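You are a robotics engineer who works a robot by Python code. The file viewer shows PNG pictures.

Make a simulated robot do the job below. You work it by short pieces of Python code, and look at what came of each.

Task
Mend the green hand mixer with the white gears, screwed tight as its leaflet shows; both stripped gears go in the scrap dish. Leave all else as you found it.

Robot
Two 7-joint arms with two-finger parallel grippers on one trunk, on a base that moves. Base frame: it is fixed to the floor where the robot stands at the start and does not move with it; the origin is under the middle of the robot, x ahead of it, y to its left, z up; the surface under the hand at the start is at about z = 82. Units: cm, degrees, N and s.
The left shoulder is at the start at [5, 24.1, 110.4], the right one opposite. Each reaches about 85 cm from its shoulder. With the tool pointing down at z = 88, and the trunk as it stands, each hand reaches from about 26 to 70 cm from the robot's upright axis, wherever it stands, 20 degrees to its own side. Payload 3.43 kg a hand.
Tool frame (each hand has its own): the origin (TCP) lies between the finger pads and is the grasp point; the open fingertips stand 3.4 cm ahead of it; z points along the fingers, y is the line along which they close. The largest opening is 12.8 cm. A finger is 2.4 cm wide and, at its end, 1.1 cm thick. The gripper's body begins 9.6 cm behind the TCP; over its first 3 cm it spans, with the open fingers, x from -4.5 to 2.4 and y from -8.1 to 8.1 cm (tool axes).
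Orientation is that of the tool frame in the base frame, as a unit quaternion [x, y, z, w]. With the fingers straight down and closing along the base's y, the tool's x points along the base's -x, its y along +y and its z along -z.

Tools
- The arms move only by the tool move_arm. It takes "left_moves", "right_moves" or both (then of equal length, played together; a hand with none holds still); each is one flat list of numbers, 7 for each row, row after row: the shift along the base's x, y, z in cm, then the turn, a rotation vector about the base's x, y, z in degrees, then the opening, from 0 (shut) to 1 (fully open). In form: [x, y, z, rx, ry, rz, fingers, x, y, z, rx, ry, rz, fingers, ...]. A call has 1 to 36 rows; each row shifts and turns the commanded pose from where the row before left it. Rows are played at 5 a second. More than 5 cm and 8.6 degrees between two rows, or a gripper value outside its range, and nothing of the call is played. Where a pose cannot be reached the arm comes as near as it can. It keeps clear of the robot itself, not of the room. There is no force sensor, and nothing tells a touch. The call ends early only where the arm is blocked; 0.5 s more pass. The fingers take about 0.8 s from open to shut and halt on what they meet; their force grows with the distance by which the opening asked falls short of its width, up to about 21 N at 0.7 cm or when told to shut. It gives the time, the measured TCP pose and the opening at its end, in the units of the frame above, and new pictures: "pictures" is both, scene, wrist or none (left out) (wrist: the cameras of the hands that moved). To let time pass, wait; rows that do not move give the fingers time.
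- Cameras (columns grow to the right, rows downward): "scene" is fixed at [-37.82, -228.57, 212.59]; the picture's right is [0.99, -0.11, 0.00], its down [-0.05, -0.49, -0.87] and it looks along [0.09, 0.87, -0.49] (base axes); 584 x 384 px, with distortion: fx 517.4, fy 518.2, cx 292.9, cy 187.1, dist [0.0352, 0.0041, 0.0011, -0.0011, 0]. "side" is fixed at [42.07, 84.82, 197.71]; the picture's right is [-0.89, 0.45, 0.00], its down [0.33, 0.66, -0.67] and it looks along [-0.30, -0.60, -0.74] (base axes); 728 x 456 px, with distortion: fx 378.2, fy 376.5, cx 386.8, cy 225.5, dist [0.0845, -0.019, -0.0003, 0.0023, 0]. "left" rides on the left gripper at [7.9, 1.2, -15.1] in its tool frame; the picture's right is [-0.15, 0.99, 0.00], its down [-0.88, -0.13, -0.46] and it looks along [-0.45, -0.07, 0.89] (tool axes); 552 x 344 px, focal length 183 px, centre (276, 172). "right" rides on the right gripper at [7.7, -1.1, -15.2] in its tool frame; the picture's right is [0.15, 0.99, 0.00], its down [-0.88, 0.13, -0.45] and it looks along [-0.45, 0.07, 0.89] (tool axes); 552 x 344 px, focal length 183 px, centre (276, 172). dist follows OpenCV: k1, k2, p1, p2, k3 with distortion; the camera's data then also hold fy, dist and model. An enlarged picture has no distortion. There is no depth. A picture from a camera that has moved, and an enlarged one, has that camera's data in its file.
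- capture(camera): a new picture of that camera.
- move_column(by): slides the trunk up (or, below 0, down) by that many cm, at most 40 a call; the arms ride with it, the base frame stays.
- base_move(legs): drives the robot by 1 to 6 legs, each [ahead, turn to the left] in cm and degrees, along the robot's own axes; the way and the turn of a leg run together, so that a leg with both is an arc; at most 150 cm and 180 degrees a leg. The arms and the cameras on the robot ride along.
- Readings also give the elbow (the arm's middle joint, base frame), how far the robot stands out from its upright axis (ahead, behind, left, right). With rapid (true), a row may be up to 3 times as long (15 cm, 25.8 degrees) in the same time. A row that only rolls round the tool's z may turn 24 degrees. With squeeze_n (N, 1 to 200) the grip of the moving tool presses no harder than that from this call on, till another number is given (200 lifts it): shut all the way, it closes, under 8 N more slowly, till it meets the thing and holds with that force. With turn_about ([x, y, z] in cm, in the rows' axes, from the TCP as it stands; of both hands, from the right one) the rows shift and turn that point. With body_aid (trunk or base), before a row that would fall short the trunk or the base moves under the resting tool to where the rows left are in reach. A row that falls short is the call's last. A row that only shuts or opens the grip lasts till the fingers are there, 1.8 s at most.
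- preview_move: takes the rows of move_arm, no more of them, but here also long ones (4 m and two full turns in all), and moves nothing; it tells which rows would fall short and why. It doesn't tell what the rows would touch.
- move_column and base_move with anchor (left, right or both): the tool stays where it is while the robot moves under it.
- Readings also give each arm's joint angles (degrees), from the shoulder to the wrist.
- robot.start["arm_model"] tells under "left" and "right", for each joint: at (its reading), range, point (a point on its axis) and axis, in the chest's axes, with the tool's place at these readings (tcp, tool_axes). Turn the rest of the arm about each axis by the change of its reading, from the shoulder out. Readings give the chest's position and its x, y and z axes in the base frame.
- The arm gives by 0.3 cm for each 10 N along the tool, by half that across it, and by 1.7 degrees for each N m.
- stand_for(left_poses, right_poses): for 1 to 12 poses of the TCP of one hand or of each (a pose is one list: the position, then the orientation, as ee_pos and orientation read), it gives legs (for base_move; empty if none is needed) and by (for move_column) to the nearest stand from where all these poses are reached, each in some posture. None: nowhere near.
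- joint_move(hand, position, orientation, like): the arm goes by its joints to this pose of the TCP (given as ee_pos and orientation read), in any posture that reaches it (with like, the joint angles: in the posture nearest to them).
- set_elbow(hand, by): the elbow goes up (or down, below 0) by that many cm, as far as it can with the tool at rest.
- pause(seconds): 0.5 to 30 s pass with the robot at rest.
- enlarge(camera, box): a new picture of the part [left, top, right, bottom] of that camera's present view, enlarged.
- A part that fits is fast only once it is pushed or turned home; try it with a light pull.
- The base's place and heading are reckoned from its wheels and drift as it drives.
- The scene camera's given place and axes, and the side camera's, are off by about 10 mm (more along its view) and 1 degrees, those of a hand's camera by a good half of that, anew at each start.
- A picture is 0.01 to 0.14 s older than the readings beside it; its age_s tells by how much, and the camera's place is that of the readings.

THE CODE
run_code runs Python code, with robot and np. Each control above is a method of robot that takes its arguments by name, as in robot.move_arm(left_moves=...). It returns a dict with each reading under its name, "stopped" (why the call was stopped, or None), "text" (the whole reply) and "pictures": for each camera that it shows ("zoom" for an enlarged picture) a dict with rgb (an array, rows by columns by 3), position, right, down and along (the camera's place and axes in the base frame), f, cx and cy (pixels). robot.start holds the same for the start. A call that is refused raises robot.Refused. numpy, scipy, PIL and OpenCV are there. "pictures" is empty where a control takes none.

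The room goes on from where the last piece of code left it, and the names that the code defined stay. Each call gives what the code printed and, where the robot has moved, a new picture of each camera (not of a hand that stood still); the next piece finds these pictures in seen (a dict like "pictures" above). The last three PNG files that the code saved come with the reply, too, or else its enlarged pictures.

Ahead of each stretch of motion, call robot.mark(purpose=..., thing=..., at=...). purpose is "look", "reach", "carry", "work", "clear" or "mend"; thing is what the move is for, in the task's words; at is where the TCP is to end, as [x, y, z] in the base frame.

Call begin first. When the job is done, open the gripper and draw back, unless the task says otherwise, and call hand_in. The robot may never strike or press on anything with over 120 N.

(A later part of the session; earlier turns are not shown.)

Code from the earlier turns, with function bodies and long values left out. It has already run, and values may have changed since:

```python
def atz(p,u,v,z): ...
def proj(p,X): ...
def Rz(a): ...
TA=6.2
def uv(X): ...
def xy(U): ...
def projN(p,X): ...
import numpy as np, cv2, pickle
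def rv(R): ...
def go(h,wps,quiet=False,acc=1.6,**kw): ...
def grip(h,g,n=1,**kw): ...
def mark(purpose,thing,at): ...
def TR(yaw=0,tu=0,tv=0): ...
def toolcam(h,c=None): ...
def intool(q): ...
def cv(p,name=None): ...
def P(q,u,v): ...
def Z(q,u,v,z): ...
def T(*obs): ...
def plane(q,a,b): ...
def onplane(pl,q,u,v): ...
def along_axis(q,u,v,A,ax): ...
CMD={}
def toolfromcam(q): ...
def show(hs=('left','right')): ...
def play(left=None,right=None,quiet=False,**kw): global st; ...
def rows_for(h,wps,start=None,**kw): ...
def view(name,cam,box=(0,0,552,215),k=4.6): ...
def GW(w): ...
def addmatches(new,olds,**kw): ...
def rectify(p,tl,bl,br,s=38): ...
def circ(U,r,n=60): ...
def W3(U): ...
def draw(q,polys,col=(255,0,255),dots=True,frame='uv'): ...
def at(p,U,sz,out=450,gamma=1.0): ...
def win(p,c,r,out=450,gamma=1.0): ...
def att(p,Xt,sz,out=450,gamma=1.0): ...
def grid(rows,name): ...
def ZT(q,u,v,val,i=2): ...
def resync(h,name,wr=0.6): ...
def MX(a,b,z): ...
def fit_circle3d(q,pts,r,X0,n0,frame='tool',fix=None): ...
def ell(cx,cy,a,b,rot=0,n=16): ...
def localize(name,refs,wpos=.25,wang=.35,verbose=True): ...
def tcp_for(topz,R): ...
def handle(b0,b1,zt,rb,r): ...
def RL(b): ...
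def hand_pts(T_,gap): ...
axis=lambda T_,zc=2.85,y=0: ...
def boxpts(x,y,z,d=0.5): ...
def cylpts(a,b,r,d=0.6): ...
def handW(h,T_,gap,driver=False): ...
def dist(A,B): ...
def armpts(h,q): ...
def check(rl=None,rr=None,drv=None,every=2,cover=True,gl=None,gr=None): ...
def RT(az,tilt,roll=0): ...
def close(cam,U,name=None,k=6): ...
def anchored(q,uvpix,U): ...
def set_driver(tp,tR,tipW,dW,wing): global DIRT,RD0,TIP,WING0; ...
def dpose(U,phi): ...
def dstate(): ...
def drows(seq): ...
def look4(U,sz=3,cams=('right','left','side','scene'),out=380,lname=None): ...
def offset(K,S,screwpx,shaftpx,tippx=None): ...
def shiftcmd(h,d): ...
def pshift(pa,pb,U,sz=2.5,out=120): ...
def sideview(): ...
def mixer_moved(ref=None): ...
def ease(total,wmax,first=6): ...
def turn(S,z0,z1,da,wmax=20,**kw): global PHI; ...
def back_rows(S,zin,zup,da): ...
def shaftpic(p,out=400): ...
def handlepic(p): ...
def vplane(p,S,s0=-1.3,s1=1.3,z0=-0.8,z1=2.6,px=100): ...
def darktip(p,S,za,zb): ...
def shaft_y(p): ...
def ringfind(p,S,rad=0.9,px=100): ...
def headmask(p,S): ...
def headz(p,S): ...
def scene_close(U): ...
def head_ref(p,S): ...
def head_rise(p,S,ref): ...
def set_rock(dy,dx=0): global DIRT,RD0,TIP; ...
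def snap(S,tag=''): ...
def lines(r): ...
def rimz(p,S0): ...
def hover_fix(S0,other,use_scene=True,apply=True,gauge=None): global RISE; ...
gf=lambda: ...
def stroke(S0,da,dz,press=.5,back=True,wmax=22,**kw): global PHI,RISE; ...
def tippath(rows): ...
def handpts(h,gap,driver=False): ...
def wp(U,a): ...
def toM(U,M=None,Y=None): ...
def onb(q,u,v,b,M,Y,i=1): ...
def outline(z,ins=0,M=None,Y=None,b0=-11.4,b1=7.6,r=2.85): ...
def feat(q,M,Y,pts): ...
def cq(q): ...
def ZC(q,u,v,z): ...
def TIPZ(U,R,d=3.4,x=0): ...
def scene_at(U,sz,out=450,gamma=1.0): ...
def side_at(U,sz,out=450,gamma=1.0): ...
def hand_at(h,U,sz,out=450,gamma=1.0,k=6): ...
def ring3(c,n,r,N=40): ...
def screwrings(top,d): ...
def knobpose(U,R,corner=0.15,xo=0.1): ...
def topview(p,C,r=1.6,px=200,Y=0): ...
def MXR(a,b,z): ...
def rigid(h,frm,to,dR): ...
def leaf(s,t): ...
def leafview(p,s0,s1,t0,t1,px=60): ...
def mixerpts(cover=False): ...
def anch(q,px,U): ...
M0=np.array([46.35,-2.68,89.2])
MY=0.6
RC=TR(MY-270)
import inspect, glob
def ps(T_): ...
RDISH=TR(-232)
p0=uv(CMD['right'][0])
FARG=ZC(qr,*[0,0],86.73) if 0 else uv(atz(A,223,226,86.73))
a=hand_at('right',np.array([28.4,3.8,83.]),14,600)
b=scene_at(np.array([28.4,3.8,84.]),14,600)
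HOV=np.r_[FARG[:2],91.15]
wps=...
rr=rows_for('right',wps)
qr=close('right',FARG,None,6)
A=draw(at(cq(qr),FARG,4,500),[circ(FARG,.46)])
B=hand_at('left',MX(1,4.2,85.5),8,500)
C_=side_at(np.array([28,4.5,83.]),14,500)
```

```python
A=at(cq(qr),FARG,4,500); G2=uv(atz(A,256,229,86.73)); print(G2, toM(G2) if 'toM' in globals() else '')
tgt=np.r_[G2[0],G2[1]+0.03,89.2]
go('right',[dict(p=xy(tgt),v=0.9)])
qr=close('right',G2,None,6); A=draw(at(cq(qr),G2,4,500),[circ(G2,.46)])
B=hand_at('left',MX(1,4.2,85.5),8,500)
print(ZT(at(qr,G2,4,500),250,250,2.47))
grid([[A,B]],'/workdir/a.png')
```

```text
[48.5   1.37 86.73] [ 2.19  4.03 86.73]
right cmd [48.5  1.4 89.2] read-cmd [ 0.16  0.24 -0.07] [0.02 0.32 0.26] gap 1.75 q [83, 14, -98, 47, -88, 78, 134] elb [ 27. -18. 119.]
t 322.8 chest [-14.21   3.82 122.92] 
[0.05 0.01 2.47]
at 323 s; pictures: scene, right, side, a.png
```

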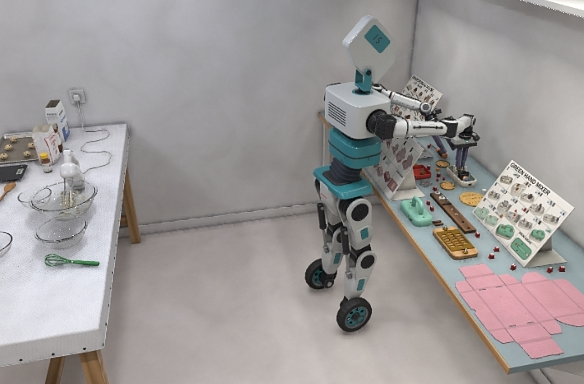

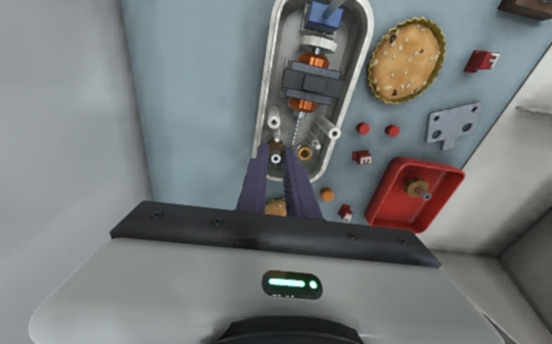

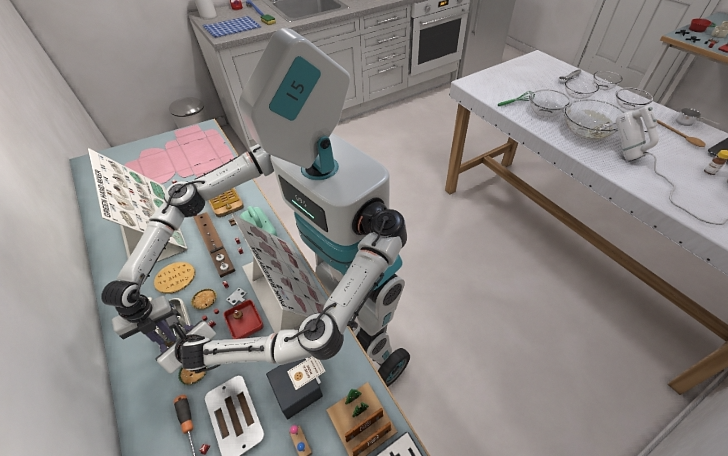

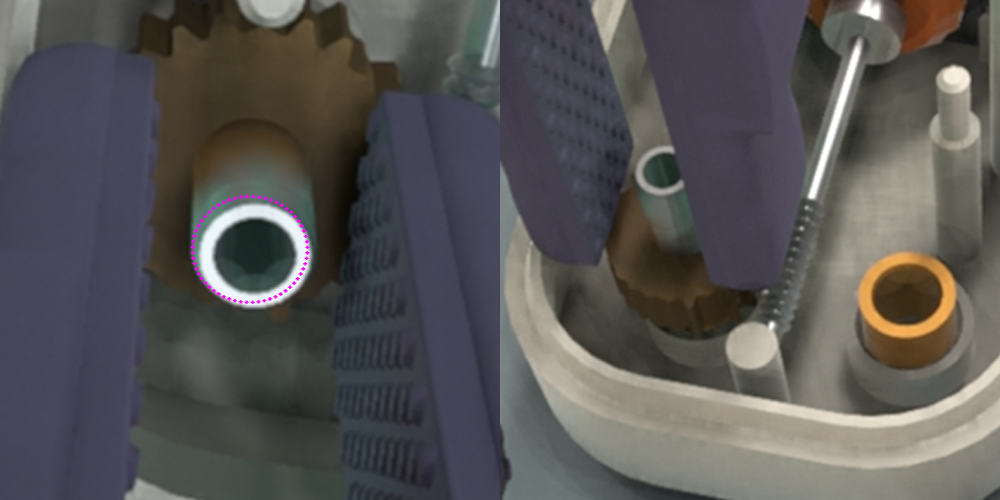

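```python
grip('right',0,squeeze_n=12)
FG_GRASP=CMD['right']
mark('carry','second stripped gear to the scrap dish',xy([27.5,8,88.7]))
go('right',[dict(p=xy(tgt+[0,0,1.1]),v=0.4)])
B=hand_at('left',MX(1.5,4.2,84.5),7,600,.8); A=hand_at('right',MX(1.5,4.2,85),7,600,.8)
grid([[A,B]],'/workdir/a.png')
```

```text
right cmd [48.5  1.4 89.2] read-cmd [ 0.16  0.19 -0.07] [0.17 0.15 0.01] gap 0.95 q [83, 15, -98, 47, -89, 78, 135] elb [ 27. -18. 119.]
t 323.8 chest [-14.21   3.81 122.92] 
right cmd [48.5  1.4 90.3] read-cmd [ 0.1   0.08 -0.06] [0.17 0.15 0.01] gap 0.95 q [84, 15, -97, 48, -88, 80, 135] elb [ 26. -18. 119.]
t 324.8 chest [-14.21   3.81 122.92]
at 325 s; pictures: scene, right, side, a.png
```

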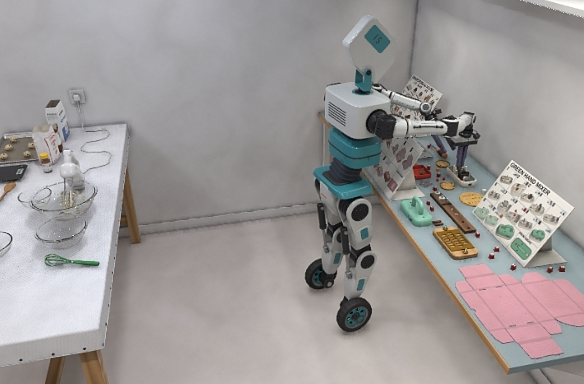

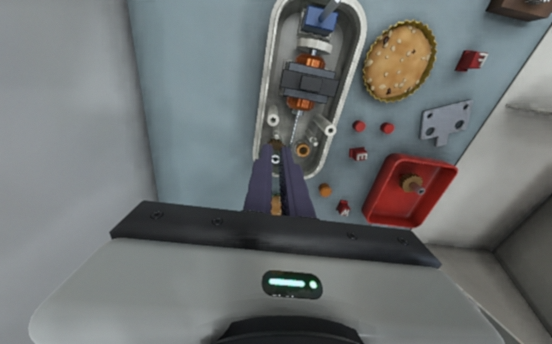

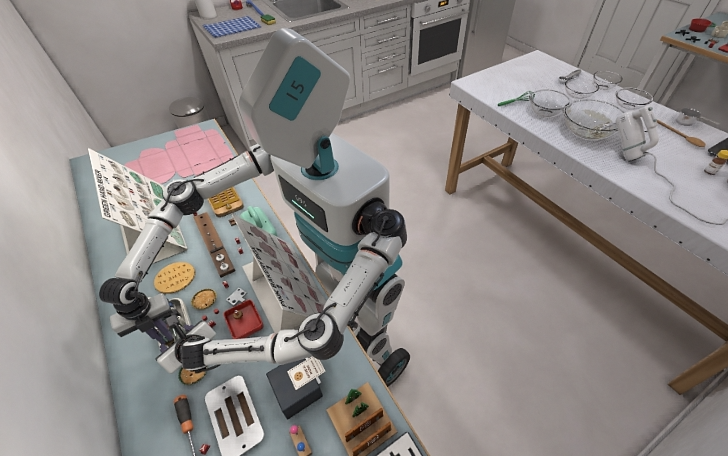

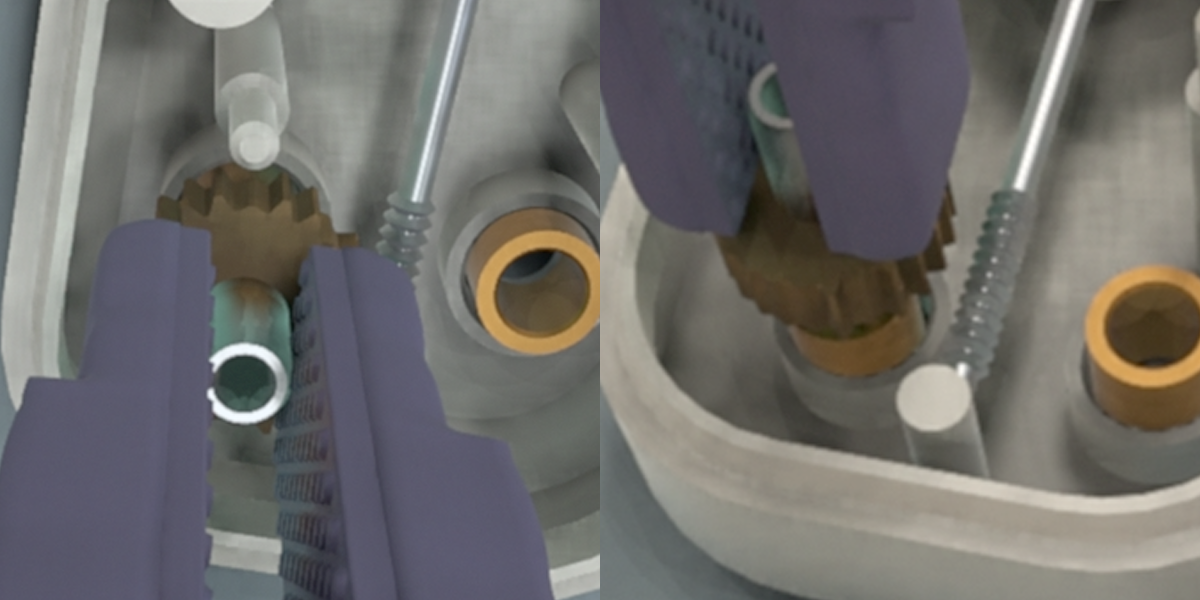

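```python
go('right',[dict(p=xy(tgt+[0,0,2.6]),v=0.6)])
B=hand_at('left',MX(.5,4.2,84.5),8,700,.8); A=hand_at('right',MX(.5,4.2,85),8,700,.8)
grid([[A,B]],'/workdir/a.png')
```

```text
right cmd [48.5  1.4 91.8] read-cmd [ 0.08  0.01 -0.03] [0.17 0.15 0.01] gap 0.95 q [85, 16, -97, 49, -88, 81, 136] elb [ 27. -19. 120.]
t 325.8 chest [-14.21   3.81 122.92]
at 326 s; pictures: scene, right, side, a.png
```

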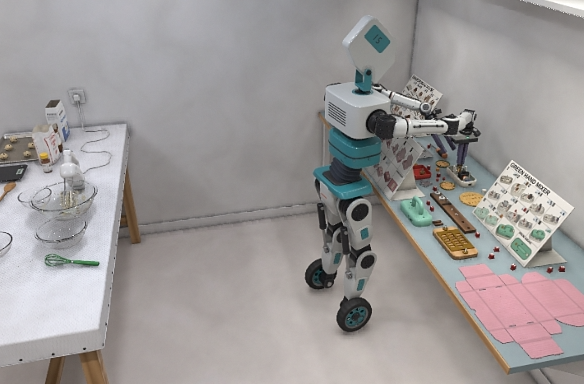

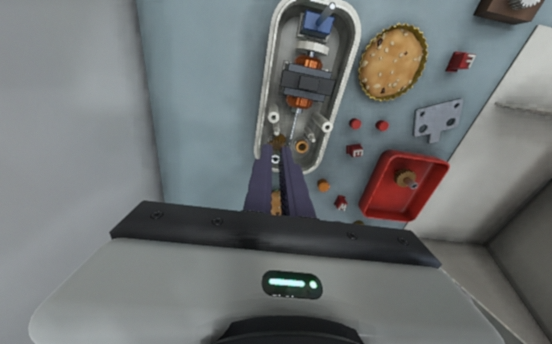

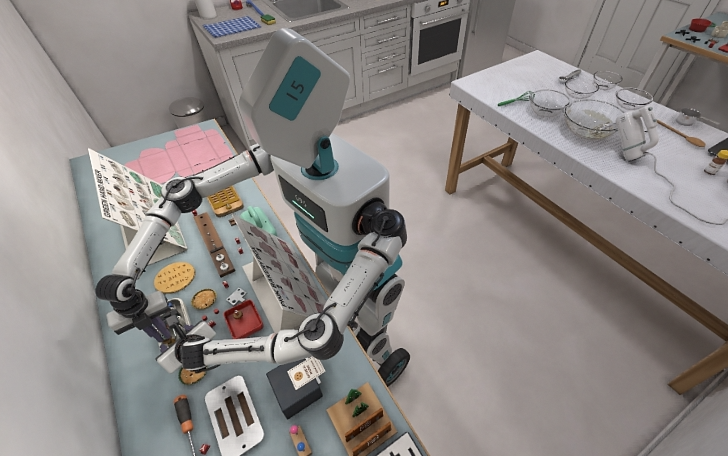

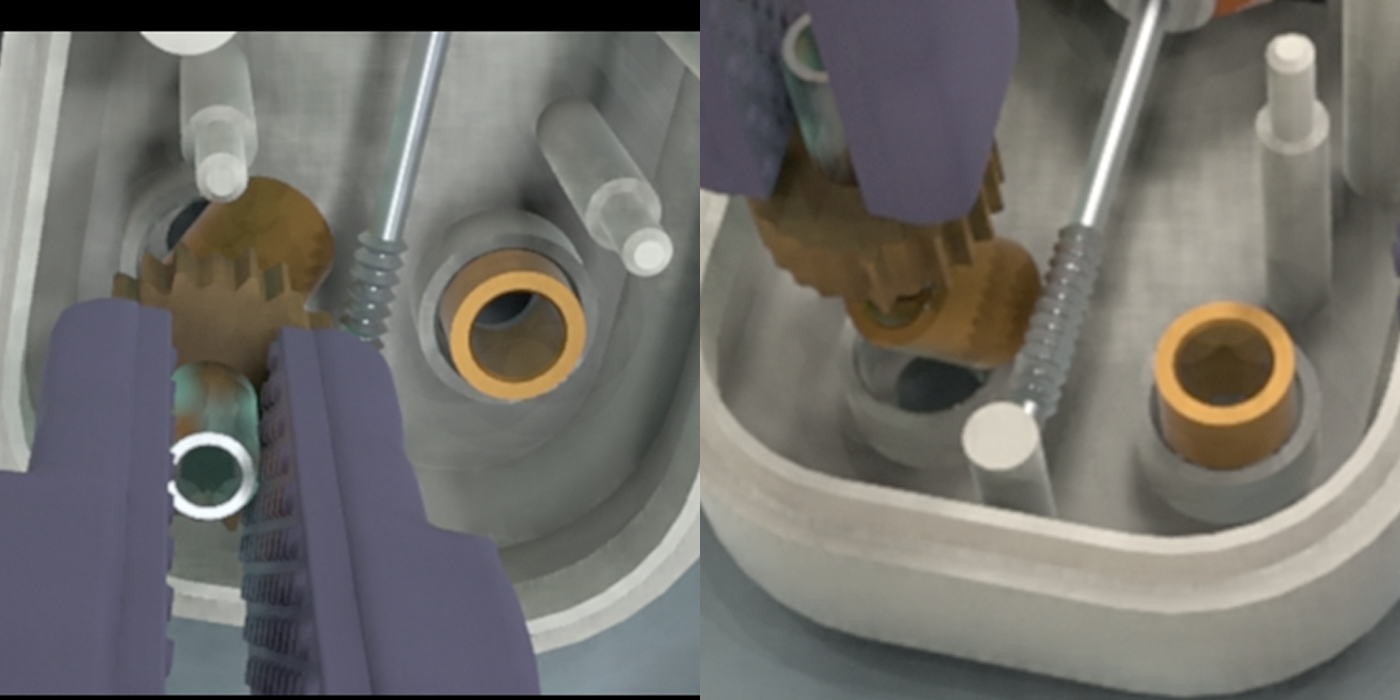

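```python
UB=MX(1.7,3.9,84.2)
qr=close('right',UB,None,6); ql=close('left',UB,None,6)
A=at(cq(qr),UB,4.5,750,.75); B=at(cq(ql),UB,4.5,750,.75)
grid([[A,B]],'/workdir/a.png')
grid([[side_at(UB,8,600,.8),scene_at(UB,8,600,.8)]],'/workdir/b.png')
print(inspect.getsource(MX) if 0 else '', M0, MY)
```

```text
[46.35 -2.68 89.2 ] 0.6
at 326 s; pictures: a.png, b.png
```

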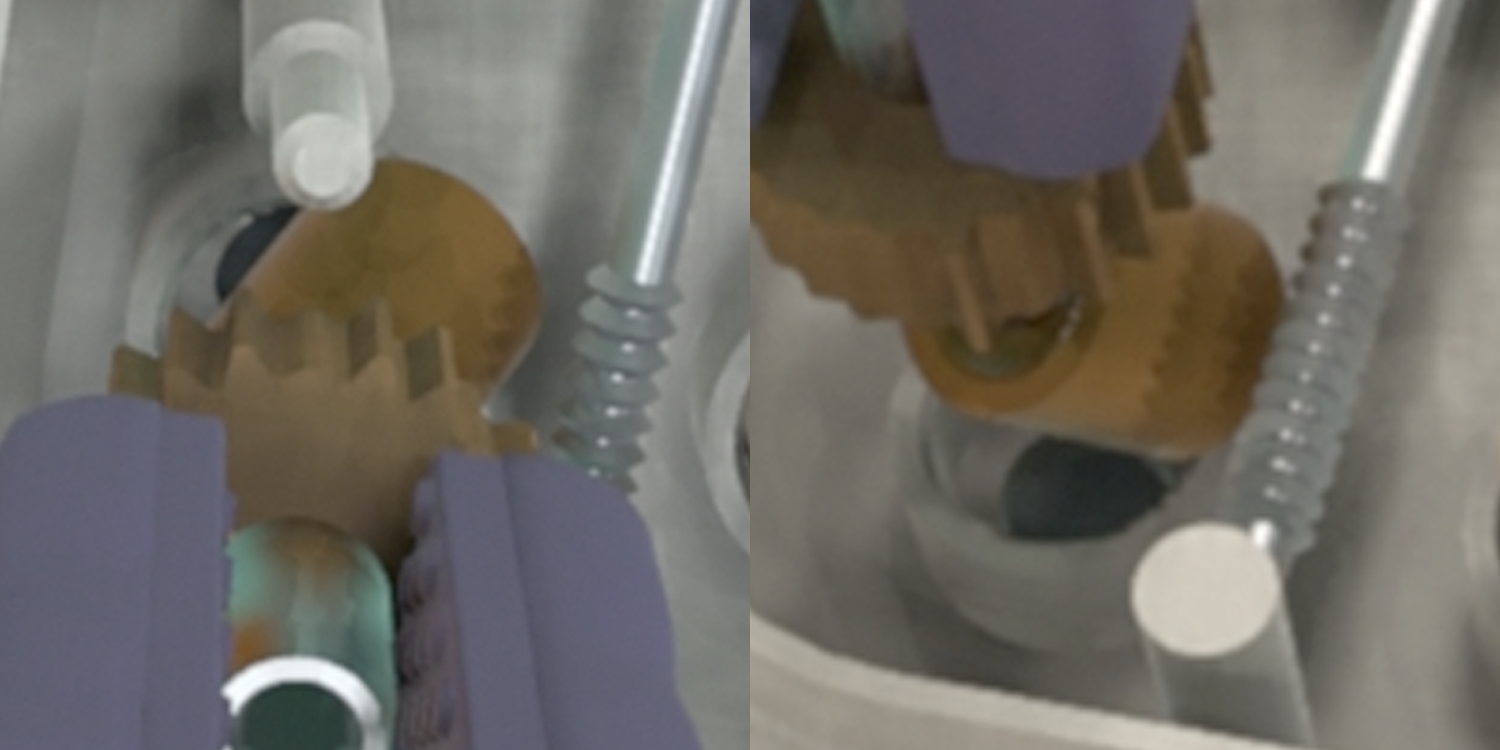

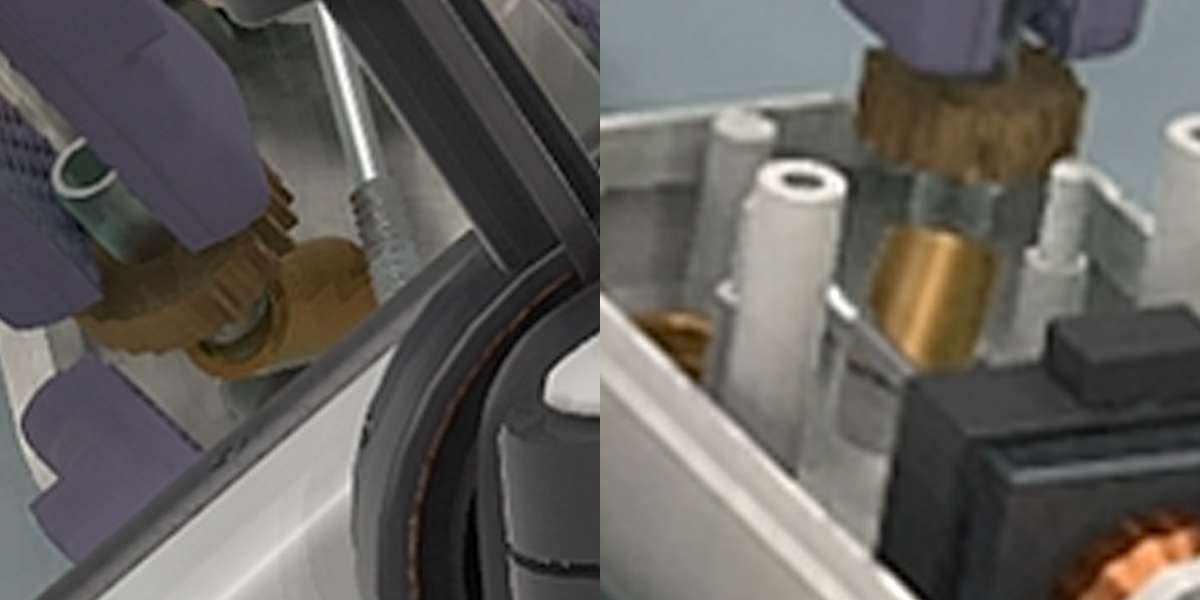

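```python
UC=MX(0.3,3.8,84.6)
qr2=close('right',UC,None,6); ql2=close('left',UC,None,6)
A2=at(cq(qr2),UC,8,900,.8); B2=at(cq(ql2),UC,9,900,.8)
grid([[A2,B2]],'/workdir/a.png')
import types
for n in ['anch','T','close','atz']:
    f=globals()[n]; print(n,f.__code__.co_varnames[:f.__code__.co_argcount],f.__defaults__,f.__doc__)
```

```text
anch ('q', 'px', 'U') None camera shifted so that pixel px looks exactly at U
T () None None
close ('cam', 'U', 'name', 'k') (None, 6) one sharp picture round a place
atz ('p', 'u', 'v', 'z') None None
at 326 s; pictures: a.png
```

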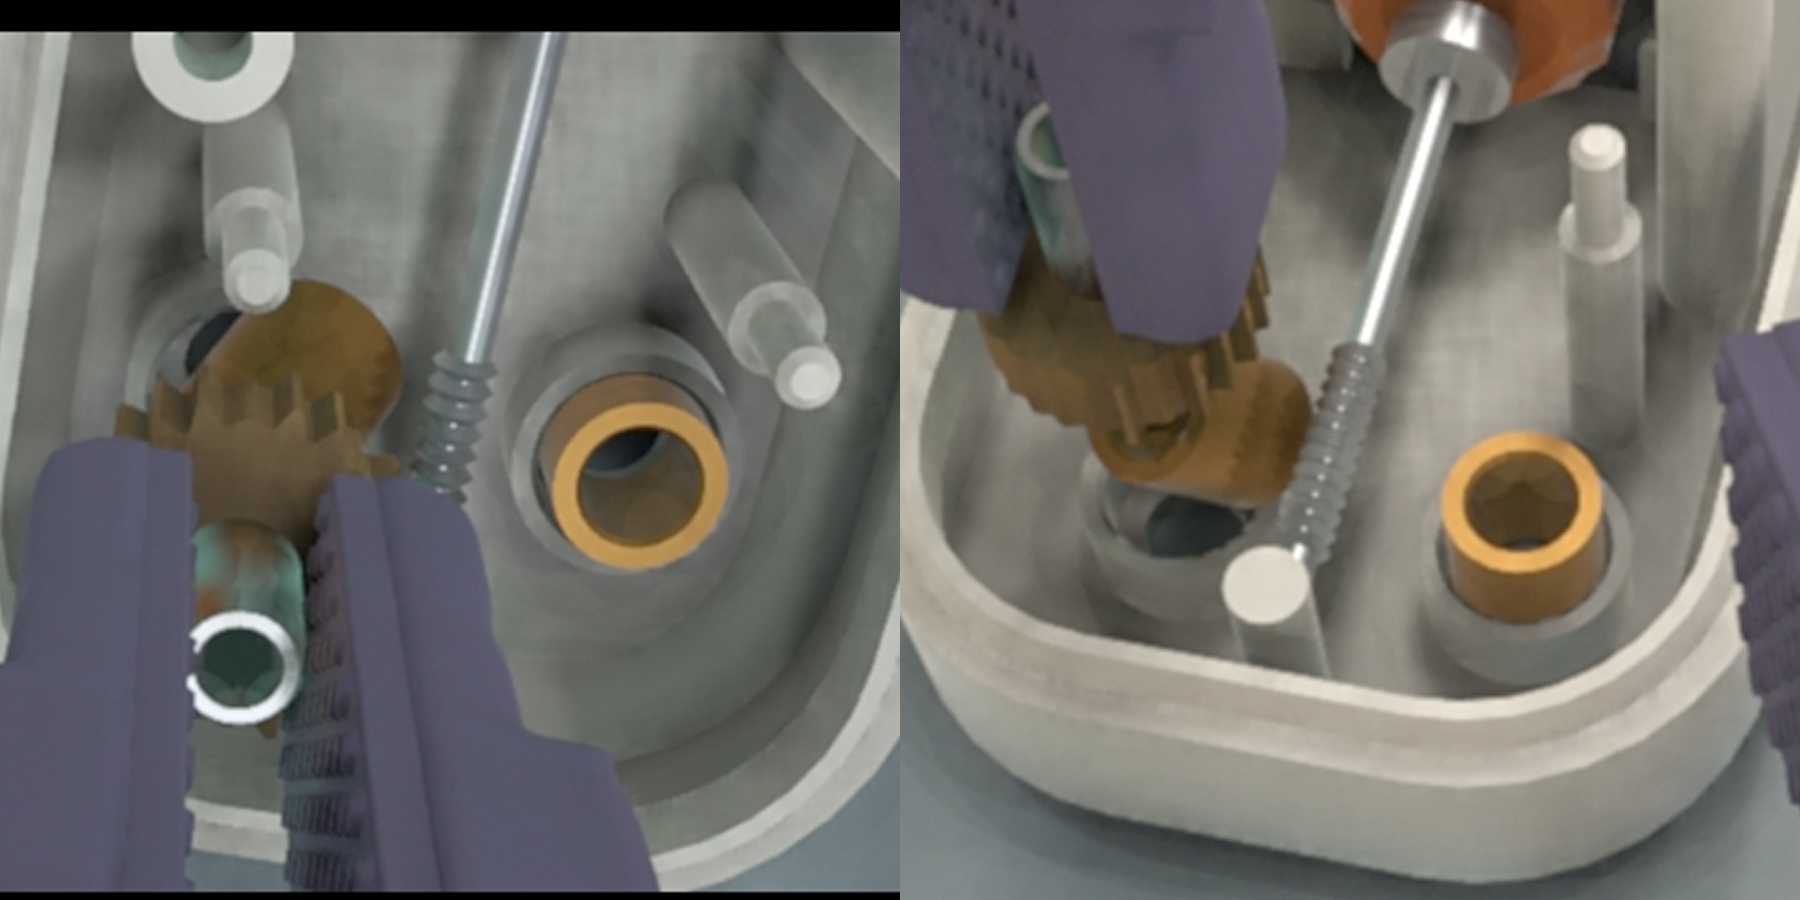

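```python
def ZZ(q,u,v,z): return uv(atz(q,u,v,z))
nb=ZZ(A2,640,486,83.85); npin=ZZ(A2,810,379,87.1); fpin=ZZ(A2,257,286,87.1); sh=ZZ(A2,244,668,89.33)
print('nb',nb,toM(nb),'npin',toM(npin),'fpin',toM(fpin),'shaft',sh,toM(sh))
print('L nb',toM(ZZ(B2,622,502,83.85)),'npin',toM(ZZ(B2,698,146,87.1)),'shaft',toM(ZZ(B2,160,138,89.33)),'tab',toM(ZZ(B2,367,585,85.87)))
# shift of the left camera
from scipy.optimize import least_squares
def shifted(q,d): r=dict(q); r['position']=q['position']+Rz(TA)@d; return r
obs=[((622,502),(640,486)),((698,146),(810,379)),((160,138),(244,668)),((457,345),(467,362))]
def res(x):
    Bq=shifted(B2,x[:3]); r=[]
    for i,(l,rr_) in enumerate(obs):
        X=ZZ(A2,*rr_,x[3+i]); r+=list((np.array(proj(Bq,xy(X)))-l)/100)
    r+=[(x[3]-83.85)*.5,(x[4]-87.1)*1,(x[5]-89.33)*1]
    return r
s=least_squares(res,[0,0,0,83.85,87.1,89.33,84.4]); print(s.x.round(2),np.round(s.fun,2)); LSH=s.x[:3]
print('worm',toM(ZZ(A2,467,362,s.x[6])))
```

```text
nb [44.7   1.43 83.85] [-1.61  4.13 83.85] npin [-2.03  1.98 87.1 ] fpin [ 2.37  1.9  87.1 ] shaft [48.47  1.46 89.33] [ 2.16  4.12 89.33]
L nb [-1.39  3.68 83.85] npin [-1.84  1.61 87.1 ] shaft [ 2.44  3.81 89.33] tab [ 0.46  6.06 85.87]
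[-0.13  0.12 -0.37 83.94 87.1  89.3  84.64] [-0.02  0.03  0.01 -0.01  0.04 -0.03 -0.03  0.01  0.05 -0.   -0.03]
worm [ 0.31  2.97 84.64]
at 326 s; pictures: none, as the robot has not moved
```

```python
Bs=shifted(B,LSH)
def cyl(top,d,L,r=.775,n=90):
    d=np.array(d,float)/np.linalg.norm(d); e1=np.cross(d,[0,1,0.01]); e1/=np.linalg.norm(e1); e2=np.cross(d,e1); t=np.linspace(0,2*np.pi,n,endpoint=False)
    ring=np.outer(np.cos(t),e1)+np.outer(np.sin(t),e2); return top+r*ring, top+L*d+r*ring, top+.575*ring
def pxs(q,P_): a,b=projN(cv(q),W3(P_)); return np.c_[a,b]
def hull_d(q,rings,pts):
    H=cv2.convexHull(np.vstack([pxs(q,r) for r in rings]).astype(np.float32)); return [cv2.pointPolygonTest(H,(float(x),float(y)),True) for x,y in pts]
outR=[(215,318),(250,268),(295,213),(385,158),(430,166),(480,197),(520,243),(541,295),(534,340),(510,377),(485,403)]
outL=[(155,325),(172,370),(205,404),(250,420),(320,437),(400,452),(450,455),(534,290),(520,250),(490,215),(455,205)]
inL=[(190,335),(208,365),(240,379),(280,376),(318,352),(345,315)]
def res(x):
    top=x[:3]; d=[x[3],x[4],-1]; r1,r2,r3=cyl(top,d,x[5],x[6])
    return np.r_[hull_d(A,[r1,r2],outR),hull_d(Bs,[r1,r2],outL),hull_d(Bs,[r3],inL),(x[6]-.775)*100]
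s=least_squares(res,[48.45,1.4,85,-.4,-.4,1.8,.775],diff_step=None,x_scale=.1,jac=lambda x:np.stack([(res(x+e*.01)-res(x-e*.01))/.02 for e in np.eye(7)],1)); x=s.x; print(x.round(2),np.round(s.fun,0))
d=np.array([x[3],x[4],-1]); d/=np.linalg.norm(d); print('tilt',np.degrees(np.arccos(-d[2])),'az',np.degrees(np.arctan2(d[1],d[0])),'bottom',x[:3]+x[5]*d)
r1,r2,r3=cyl(x[:3],d,x[5],x[6]); print('lowest',r2[r2[:,2].argmin()],'highest top',r1[r1[:,2].argmax()],'lowest top',r1[r1[:,2].argmin()])
SEATF=np.array([48.4,1.42,82.92])
ex=[circ(SEATF,1.1),circ(SEATF,.87),circ(np.r_[sh[:2],84.9],.46)]
grid([[draw(draw(A,[r1,r2,r3]),ex,(0,255,255)),draw(draw(Bs,[r1,r2,r3]),ex,(0,255,255))]],'/workdir/a.png')
```

```text
[48.4   1.41 84.8  -0.46 -0.47  1.61  0.8 ] [-1. -4. -3.  0.  1.  4.  4. -0. -2. -3.  3. -3. -1.  2.  3.  2.  6. -4. -5. -4. -2.  6. -3. -4.  1.  2. -1. -7.  3.]
tilt 33.115185409802834 az -134.48218795425083 bottom [47.78  0.78 83.45]
lowest [48.26  1.26 83.01] highest top [47.93  0.93 85.23] lowest top [48.87  1.88 84.36]
at 326 s; pictures: a.png
```

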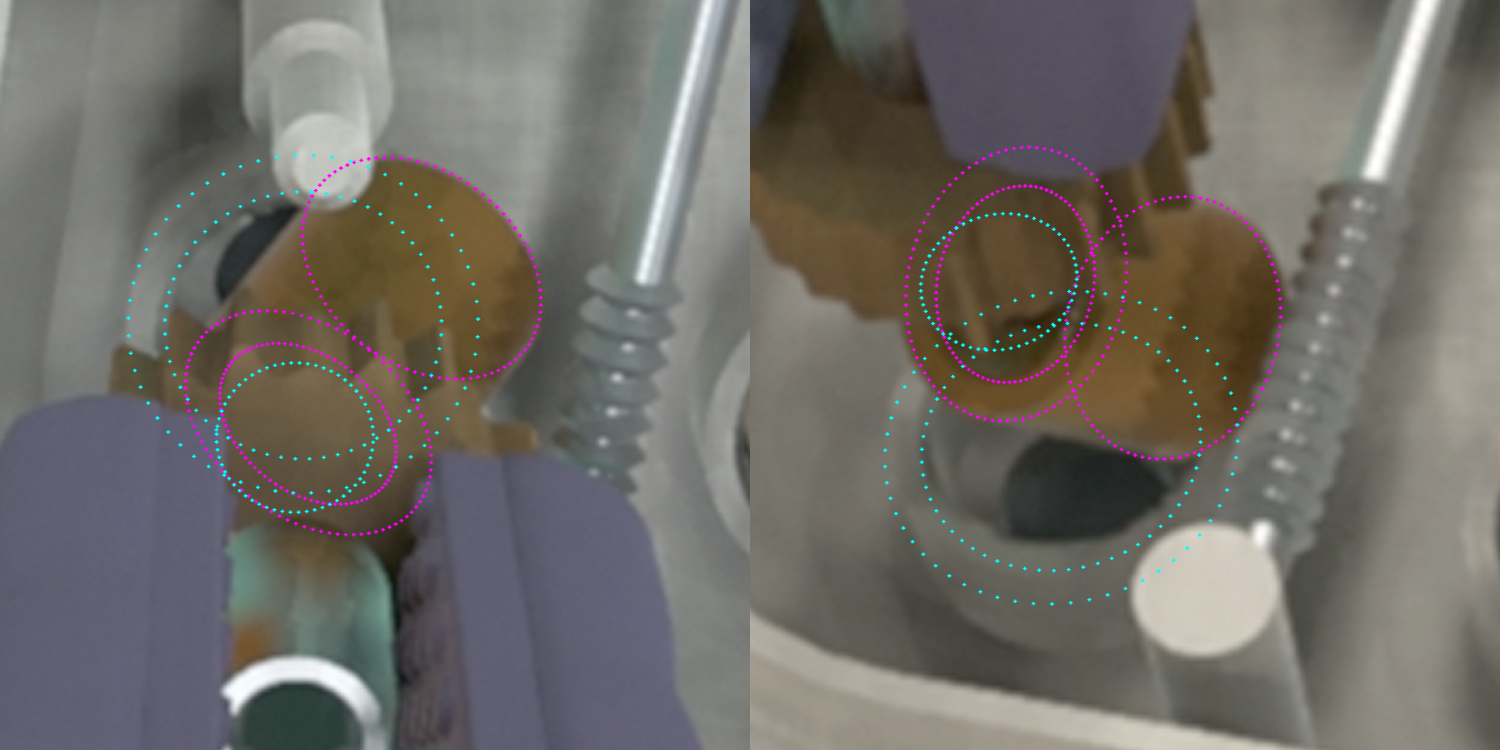

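```python
def bush_fit(outR,outL,inL,x0,A,Bs):
    def res(x):
        r1,r2,r3=cyl(x[:3],[x[3],x[4],-1],1.6,.79); return np.r_[hull_d(A,[r1,r2],outR),hull_d(Bs,[r1,r2],outL),hull_d(Bs,[r3],inL) if len(inL) else []]
    s=least_squares(res,x0,jac=lambda x:np.stack([(res(x+e*.01)-res(x-e*.01))/.02 for e in np.eye(5)],1)); return s.x,s.fun
def look_b():
    global A,Bs
    A=at(cq(close('right',UB,None,6)),UB,4.5,600,.75); Bs=at(shifted(cq(close('left',UB,None,6)),LSH),UB,4.5,600,.75)
    grid([[A,Bs,scene_at(UB,6,500,.8)]],'/workdir/a.png')
mark('mend','bushing back into its seat',xy([48.4,1.4,90.]))
p=uv(CMD['right'][0])
play(right=[np.r_[Rz(TA)@np.array(d),0,0,0,0] for d in ([-.08,-.08,-.15],[-.12,-.1,-.12],[-.12,-.1,-.12],[-.12,-.08,-.11])])
look_b()
```

```text
right cmd [48.06  1.04 91.3 ] read-cmd [ 0.06 -0.09 -0.01] [0.09 0.24 0.01] gap 0.95 q [85, 17, -97, 52, -88, 80, 137] elb [ 27. -20. 120.]
t 327.0 chest [-14.2    3.8  122.91]
at 327 s; pictures: scene, right, side, a.png
```

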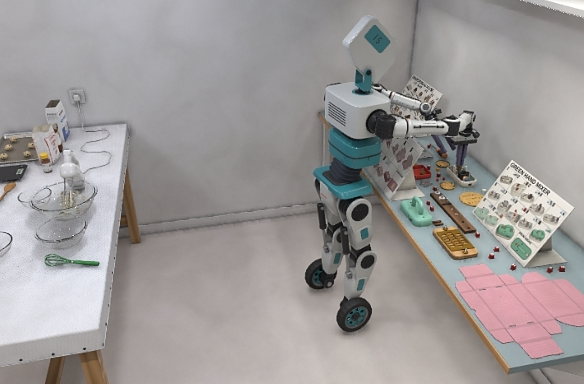

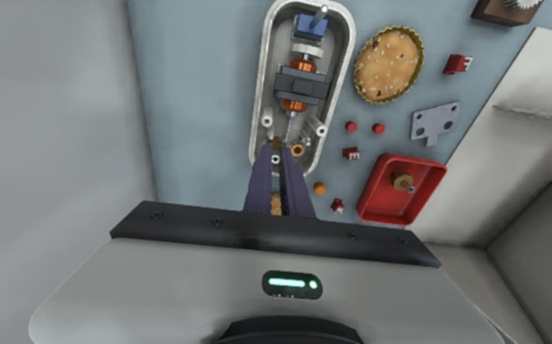

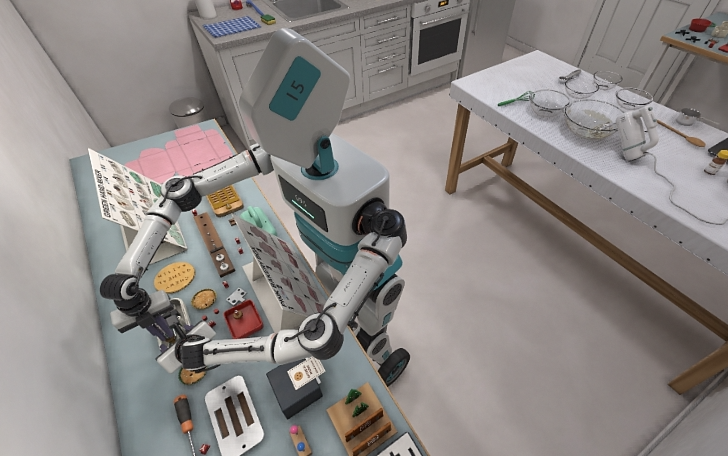

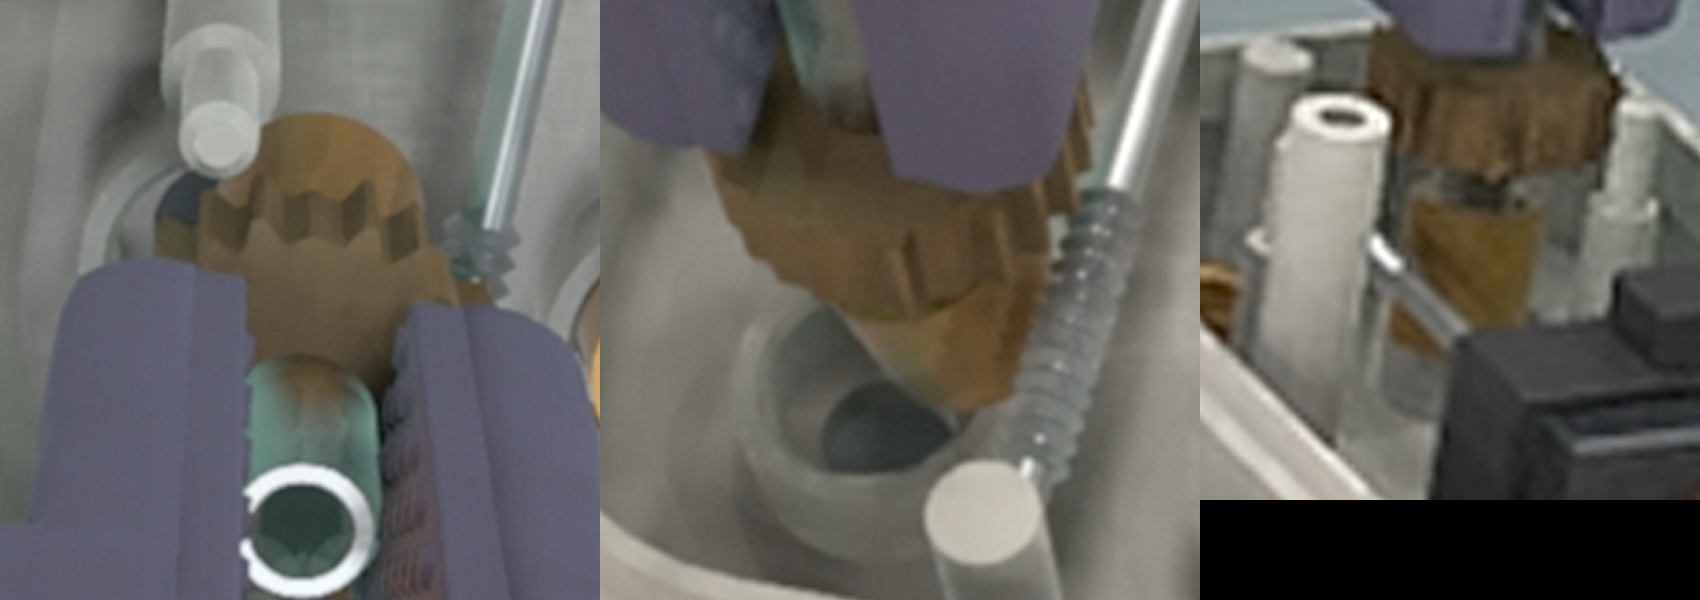

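```python
x,f=bush_fit([(222,192),(240,150),(265,127),(310,112),(360,122),(400,152),(420,195),(424,228)],[(232,308),(265,348),(300,385),(335,403),(375,410),(410,400)],[],[48,.95,84.7,-.1,-.1],A,Bs)
print(x.round(2),f.round(0)); d=np.array([x[3],x[4],-1]); d/=np.linalg.norm(d); print('bottom',x[:3]+1.6*d)
sh=ZZ(A,305,532,88.83); print('shaft',sh)
for zs in (82.92,83.1):
    print(zs,[ZZ(Bs,*p_,zs)[:2] for p_ in [(133,385),(170,380),(290,472),(290,503)]],[ZZ(A,*p_,zs)[:2] for p_ in [(84,250),(110,250),(165,150),(170,170)]])
r1,r2,r3=cyl(x[:3],d,1.6,.79); SEATF=np.array([48.42,1.4,83.05]); ex=[circ(SEATF,1.1),circ(SEATF,.87)]
grid([[draw(draw(A,[r1,r2,r3]),ex,(0,255,255)),draw(draw(Bs,[r1,r2,r3]),ex,(0,255,255))]],'/workdir/a.png')
```

```text
[47.78  1.16 84.84  0.07 -0.27] [ -1.  -2.  -3.  -2.   4.   9.   7.   7.   2.  11.  11.   5.  -6. -12.]
bottom [47.89  0.74 83.3 ]
shaft [48.04  1.11 88.83]
82.92 [array([49.49,  1.5 ]), array([49.21,  1.41]), array([48.07,  2.02]), array([48.  ,  2.29])] [array([49.66,  1.55]), array([49.46,  1.51]), array([49.15,  0.65]), array([49.09,  0.8 ])]
83.1 [array([49.43,  1.6 ]), array([49.15,  1.5 ]), array([48.02,  2.11]), array([47.95,  2.37])] [array([49.66,  1.49]), array([49.46,  1.45]), array([49.16,  0.59]), array([49.09,  0.74])]
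at 327 s; pictures: a.png
```

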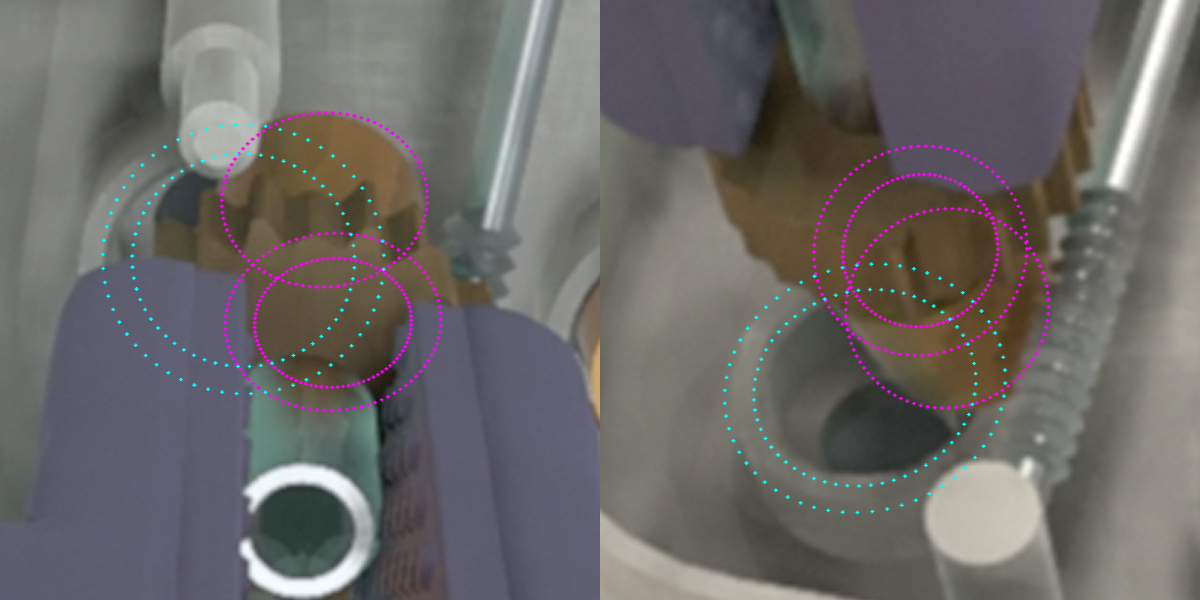

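```python
play(right=[np.r_[Rz(TA)@np.array(d),0,0,0,0] for d in ([.0,.0,-.2],[.05,.04,-.17],[.12,.08,-.08],[.13,.09,-.05],[.13,.09,-.05])])
look_b()
```

```text
right cmd [48.49  1.34 90.75] read-cmd [ 0.02 -0.09 -0.07] [0.02 0.32 0.01] gap 0.95 q [84, 15, -97, 49, -88, 80, 135] elb [ 27. -19. 120.]
t 328.3 chest [-14.23   3.81 122.92]
at 328 s; pictures: scene, right, side, a.png
```

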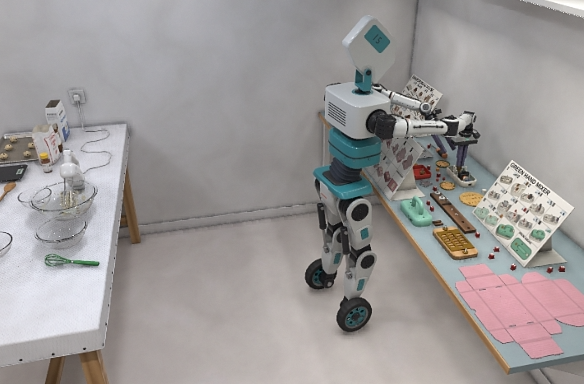

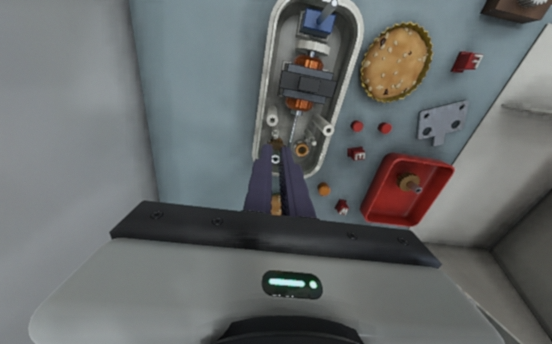

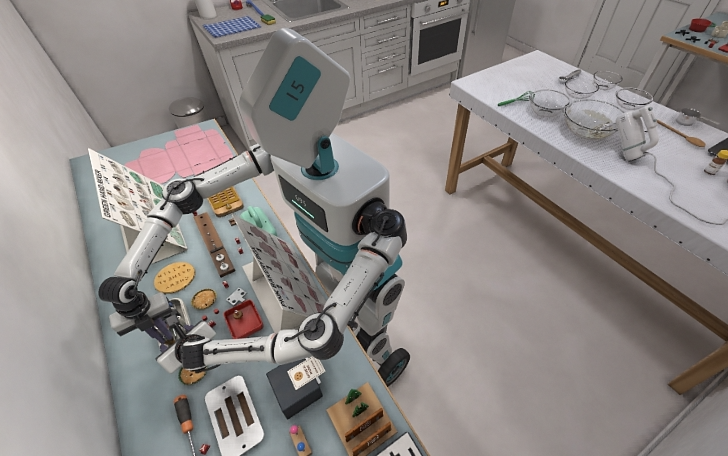

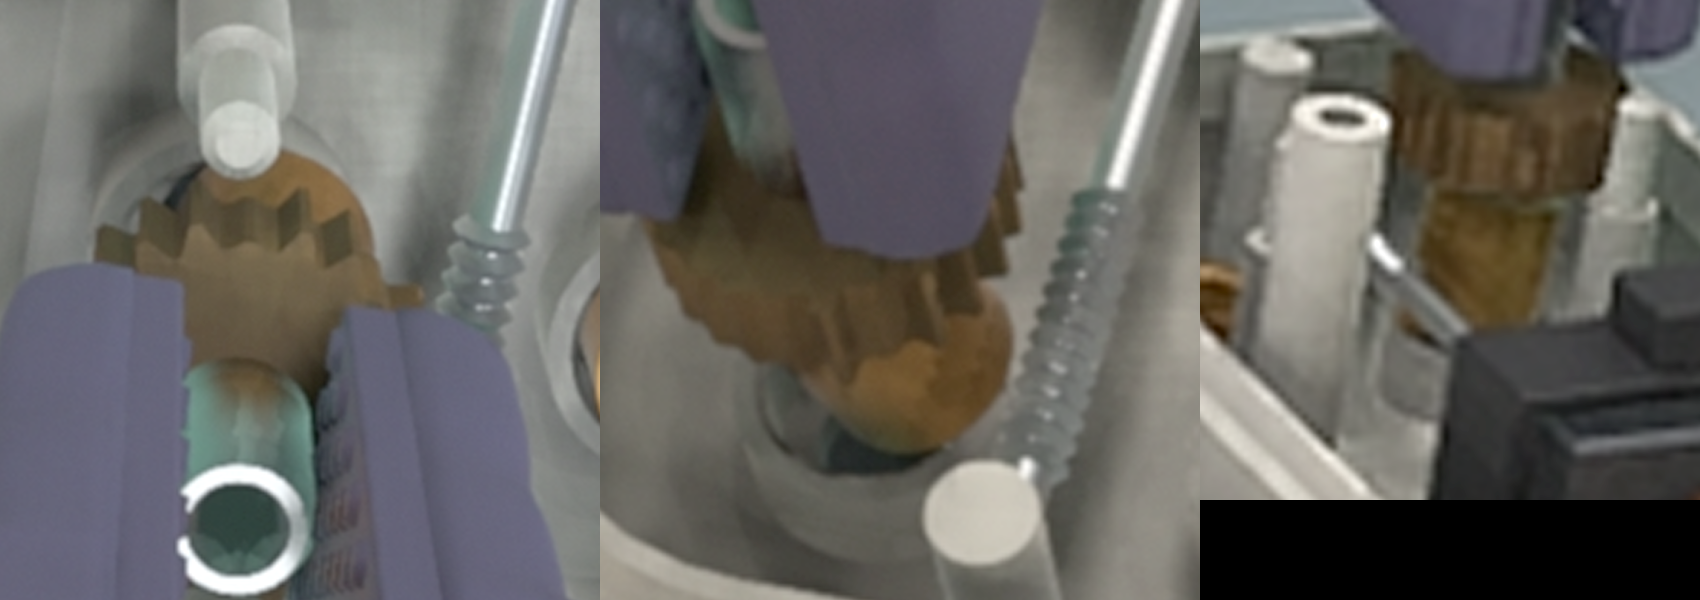

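```python
print('bush bottom',ZZ(A,272,238,83.1),'seat',ZZ(A,232,243,83.05),'left: bush',ZZ(Bs,312,358,83.1),'seat',ZZ(Bs,268,385,83.05))
play(right=[np.r_[Rz(TA)@np.array(d),0,0,0,0] for d in ([.09,.08,-.04],[.09,.08,-.04],[.08,.07,-.04])])
look_b()
```

```text
bush bottom [48.22  1.15 83.1 ] seat [48.51  1.26 83.05] left: bush [48.1   1.11 83.1 ] seat [48.4   1.38 83.05]
right cmd [48.75  1.57 90.63] read-cmd [ 0.06  0.04 -0.09] [0.17 0.15 0.01] gap 0.95 q [84, 14, -97, 47, -88, 80, 135] elb [ 27. -18. 119.]
t 329.3 chest [-14.21   3.81 122.92]
at 329 s; pictures: scene, side, a.png
```

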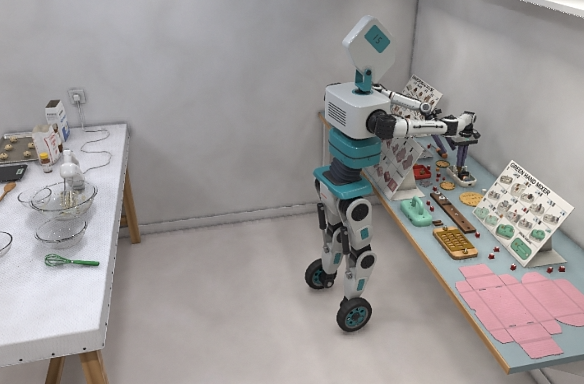

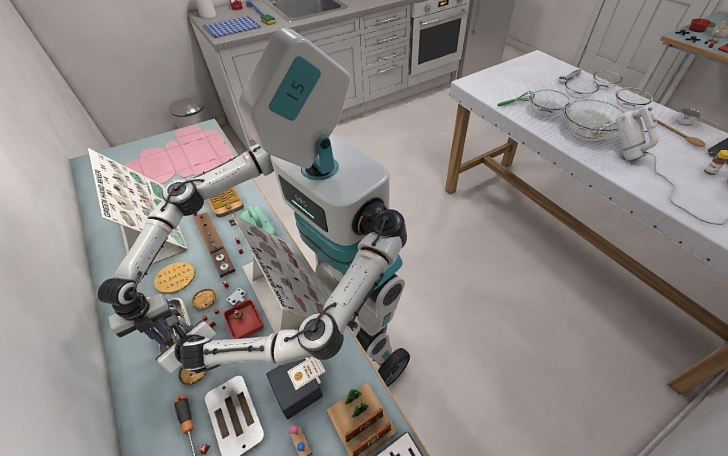

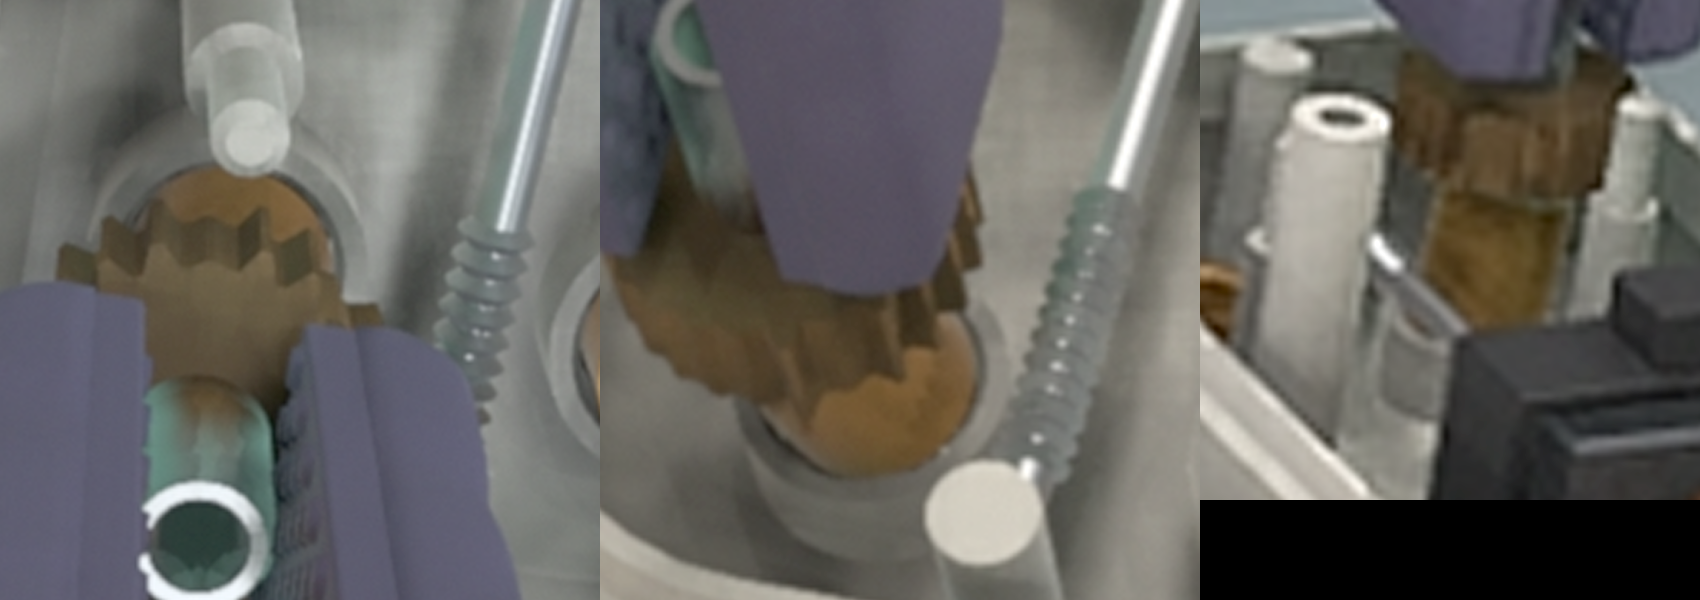

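```python
se=ZZ(A,232,250,83.05); sh=ZZ(A,205,543,88.16); print('seat',se,'shaft',sh,'far pin',ZZ(A,250,138,87.1))
print('left seat',ZZ(Bs,268,385,83.05),'shaft',ZZ(Bs,112,25,88.16))
dd=(se-sh)[:2]; print(dd)
play(right=[np.r_[Rz(TA)@np.array([dd[0]/3,dd[1]/3,-.03]),0,0,0,0] for _ in range(3)])
look_b()
```

```text
seat [48.49  1.31 83.05] shaft [48.72  1.61 88.16] far pin [48.8  -0.75 87.1 ]
left seat [48.4   1.38 83.05] shaft [48.64  1.62 88.16]
[-0.22 -0.31]
right cmd [48.53  1.26 90.54] read-cmd [-0.05  0.1  -0.16] [0.17 0.15 0.01] gap 0.95 q [84, 16, -97, 49, -88, 80, 135] elb [ 27. -19. 120.]
t 330.2 chest [-14.21   3.81 122.92]
at 330 s; pictures: scene, right, side, a.png
```

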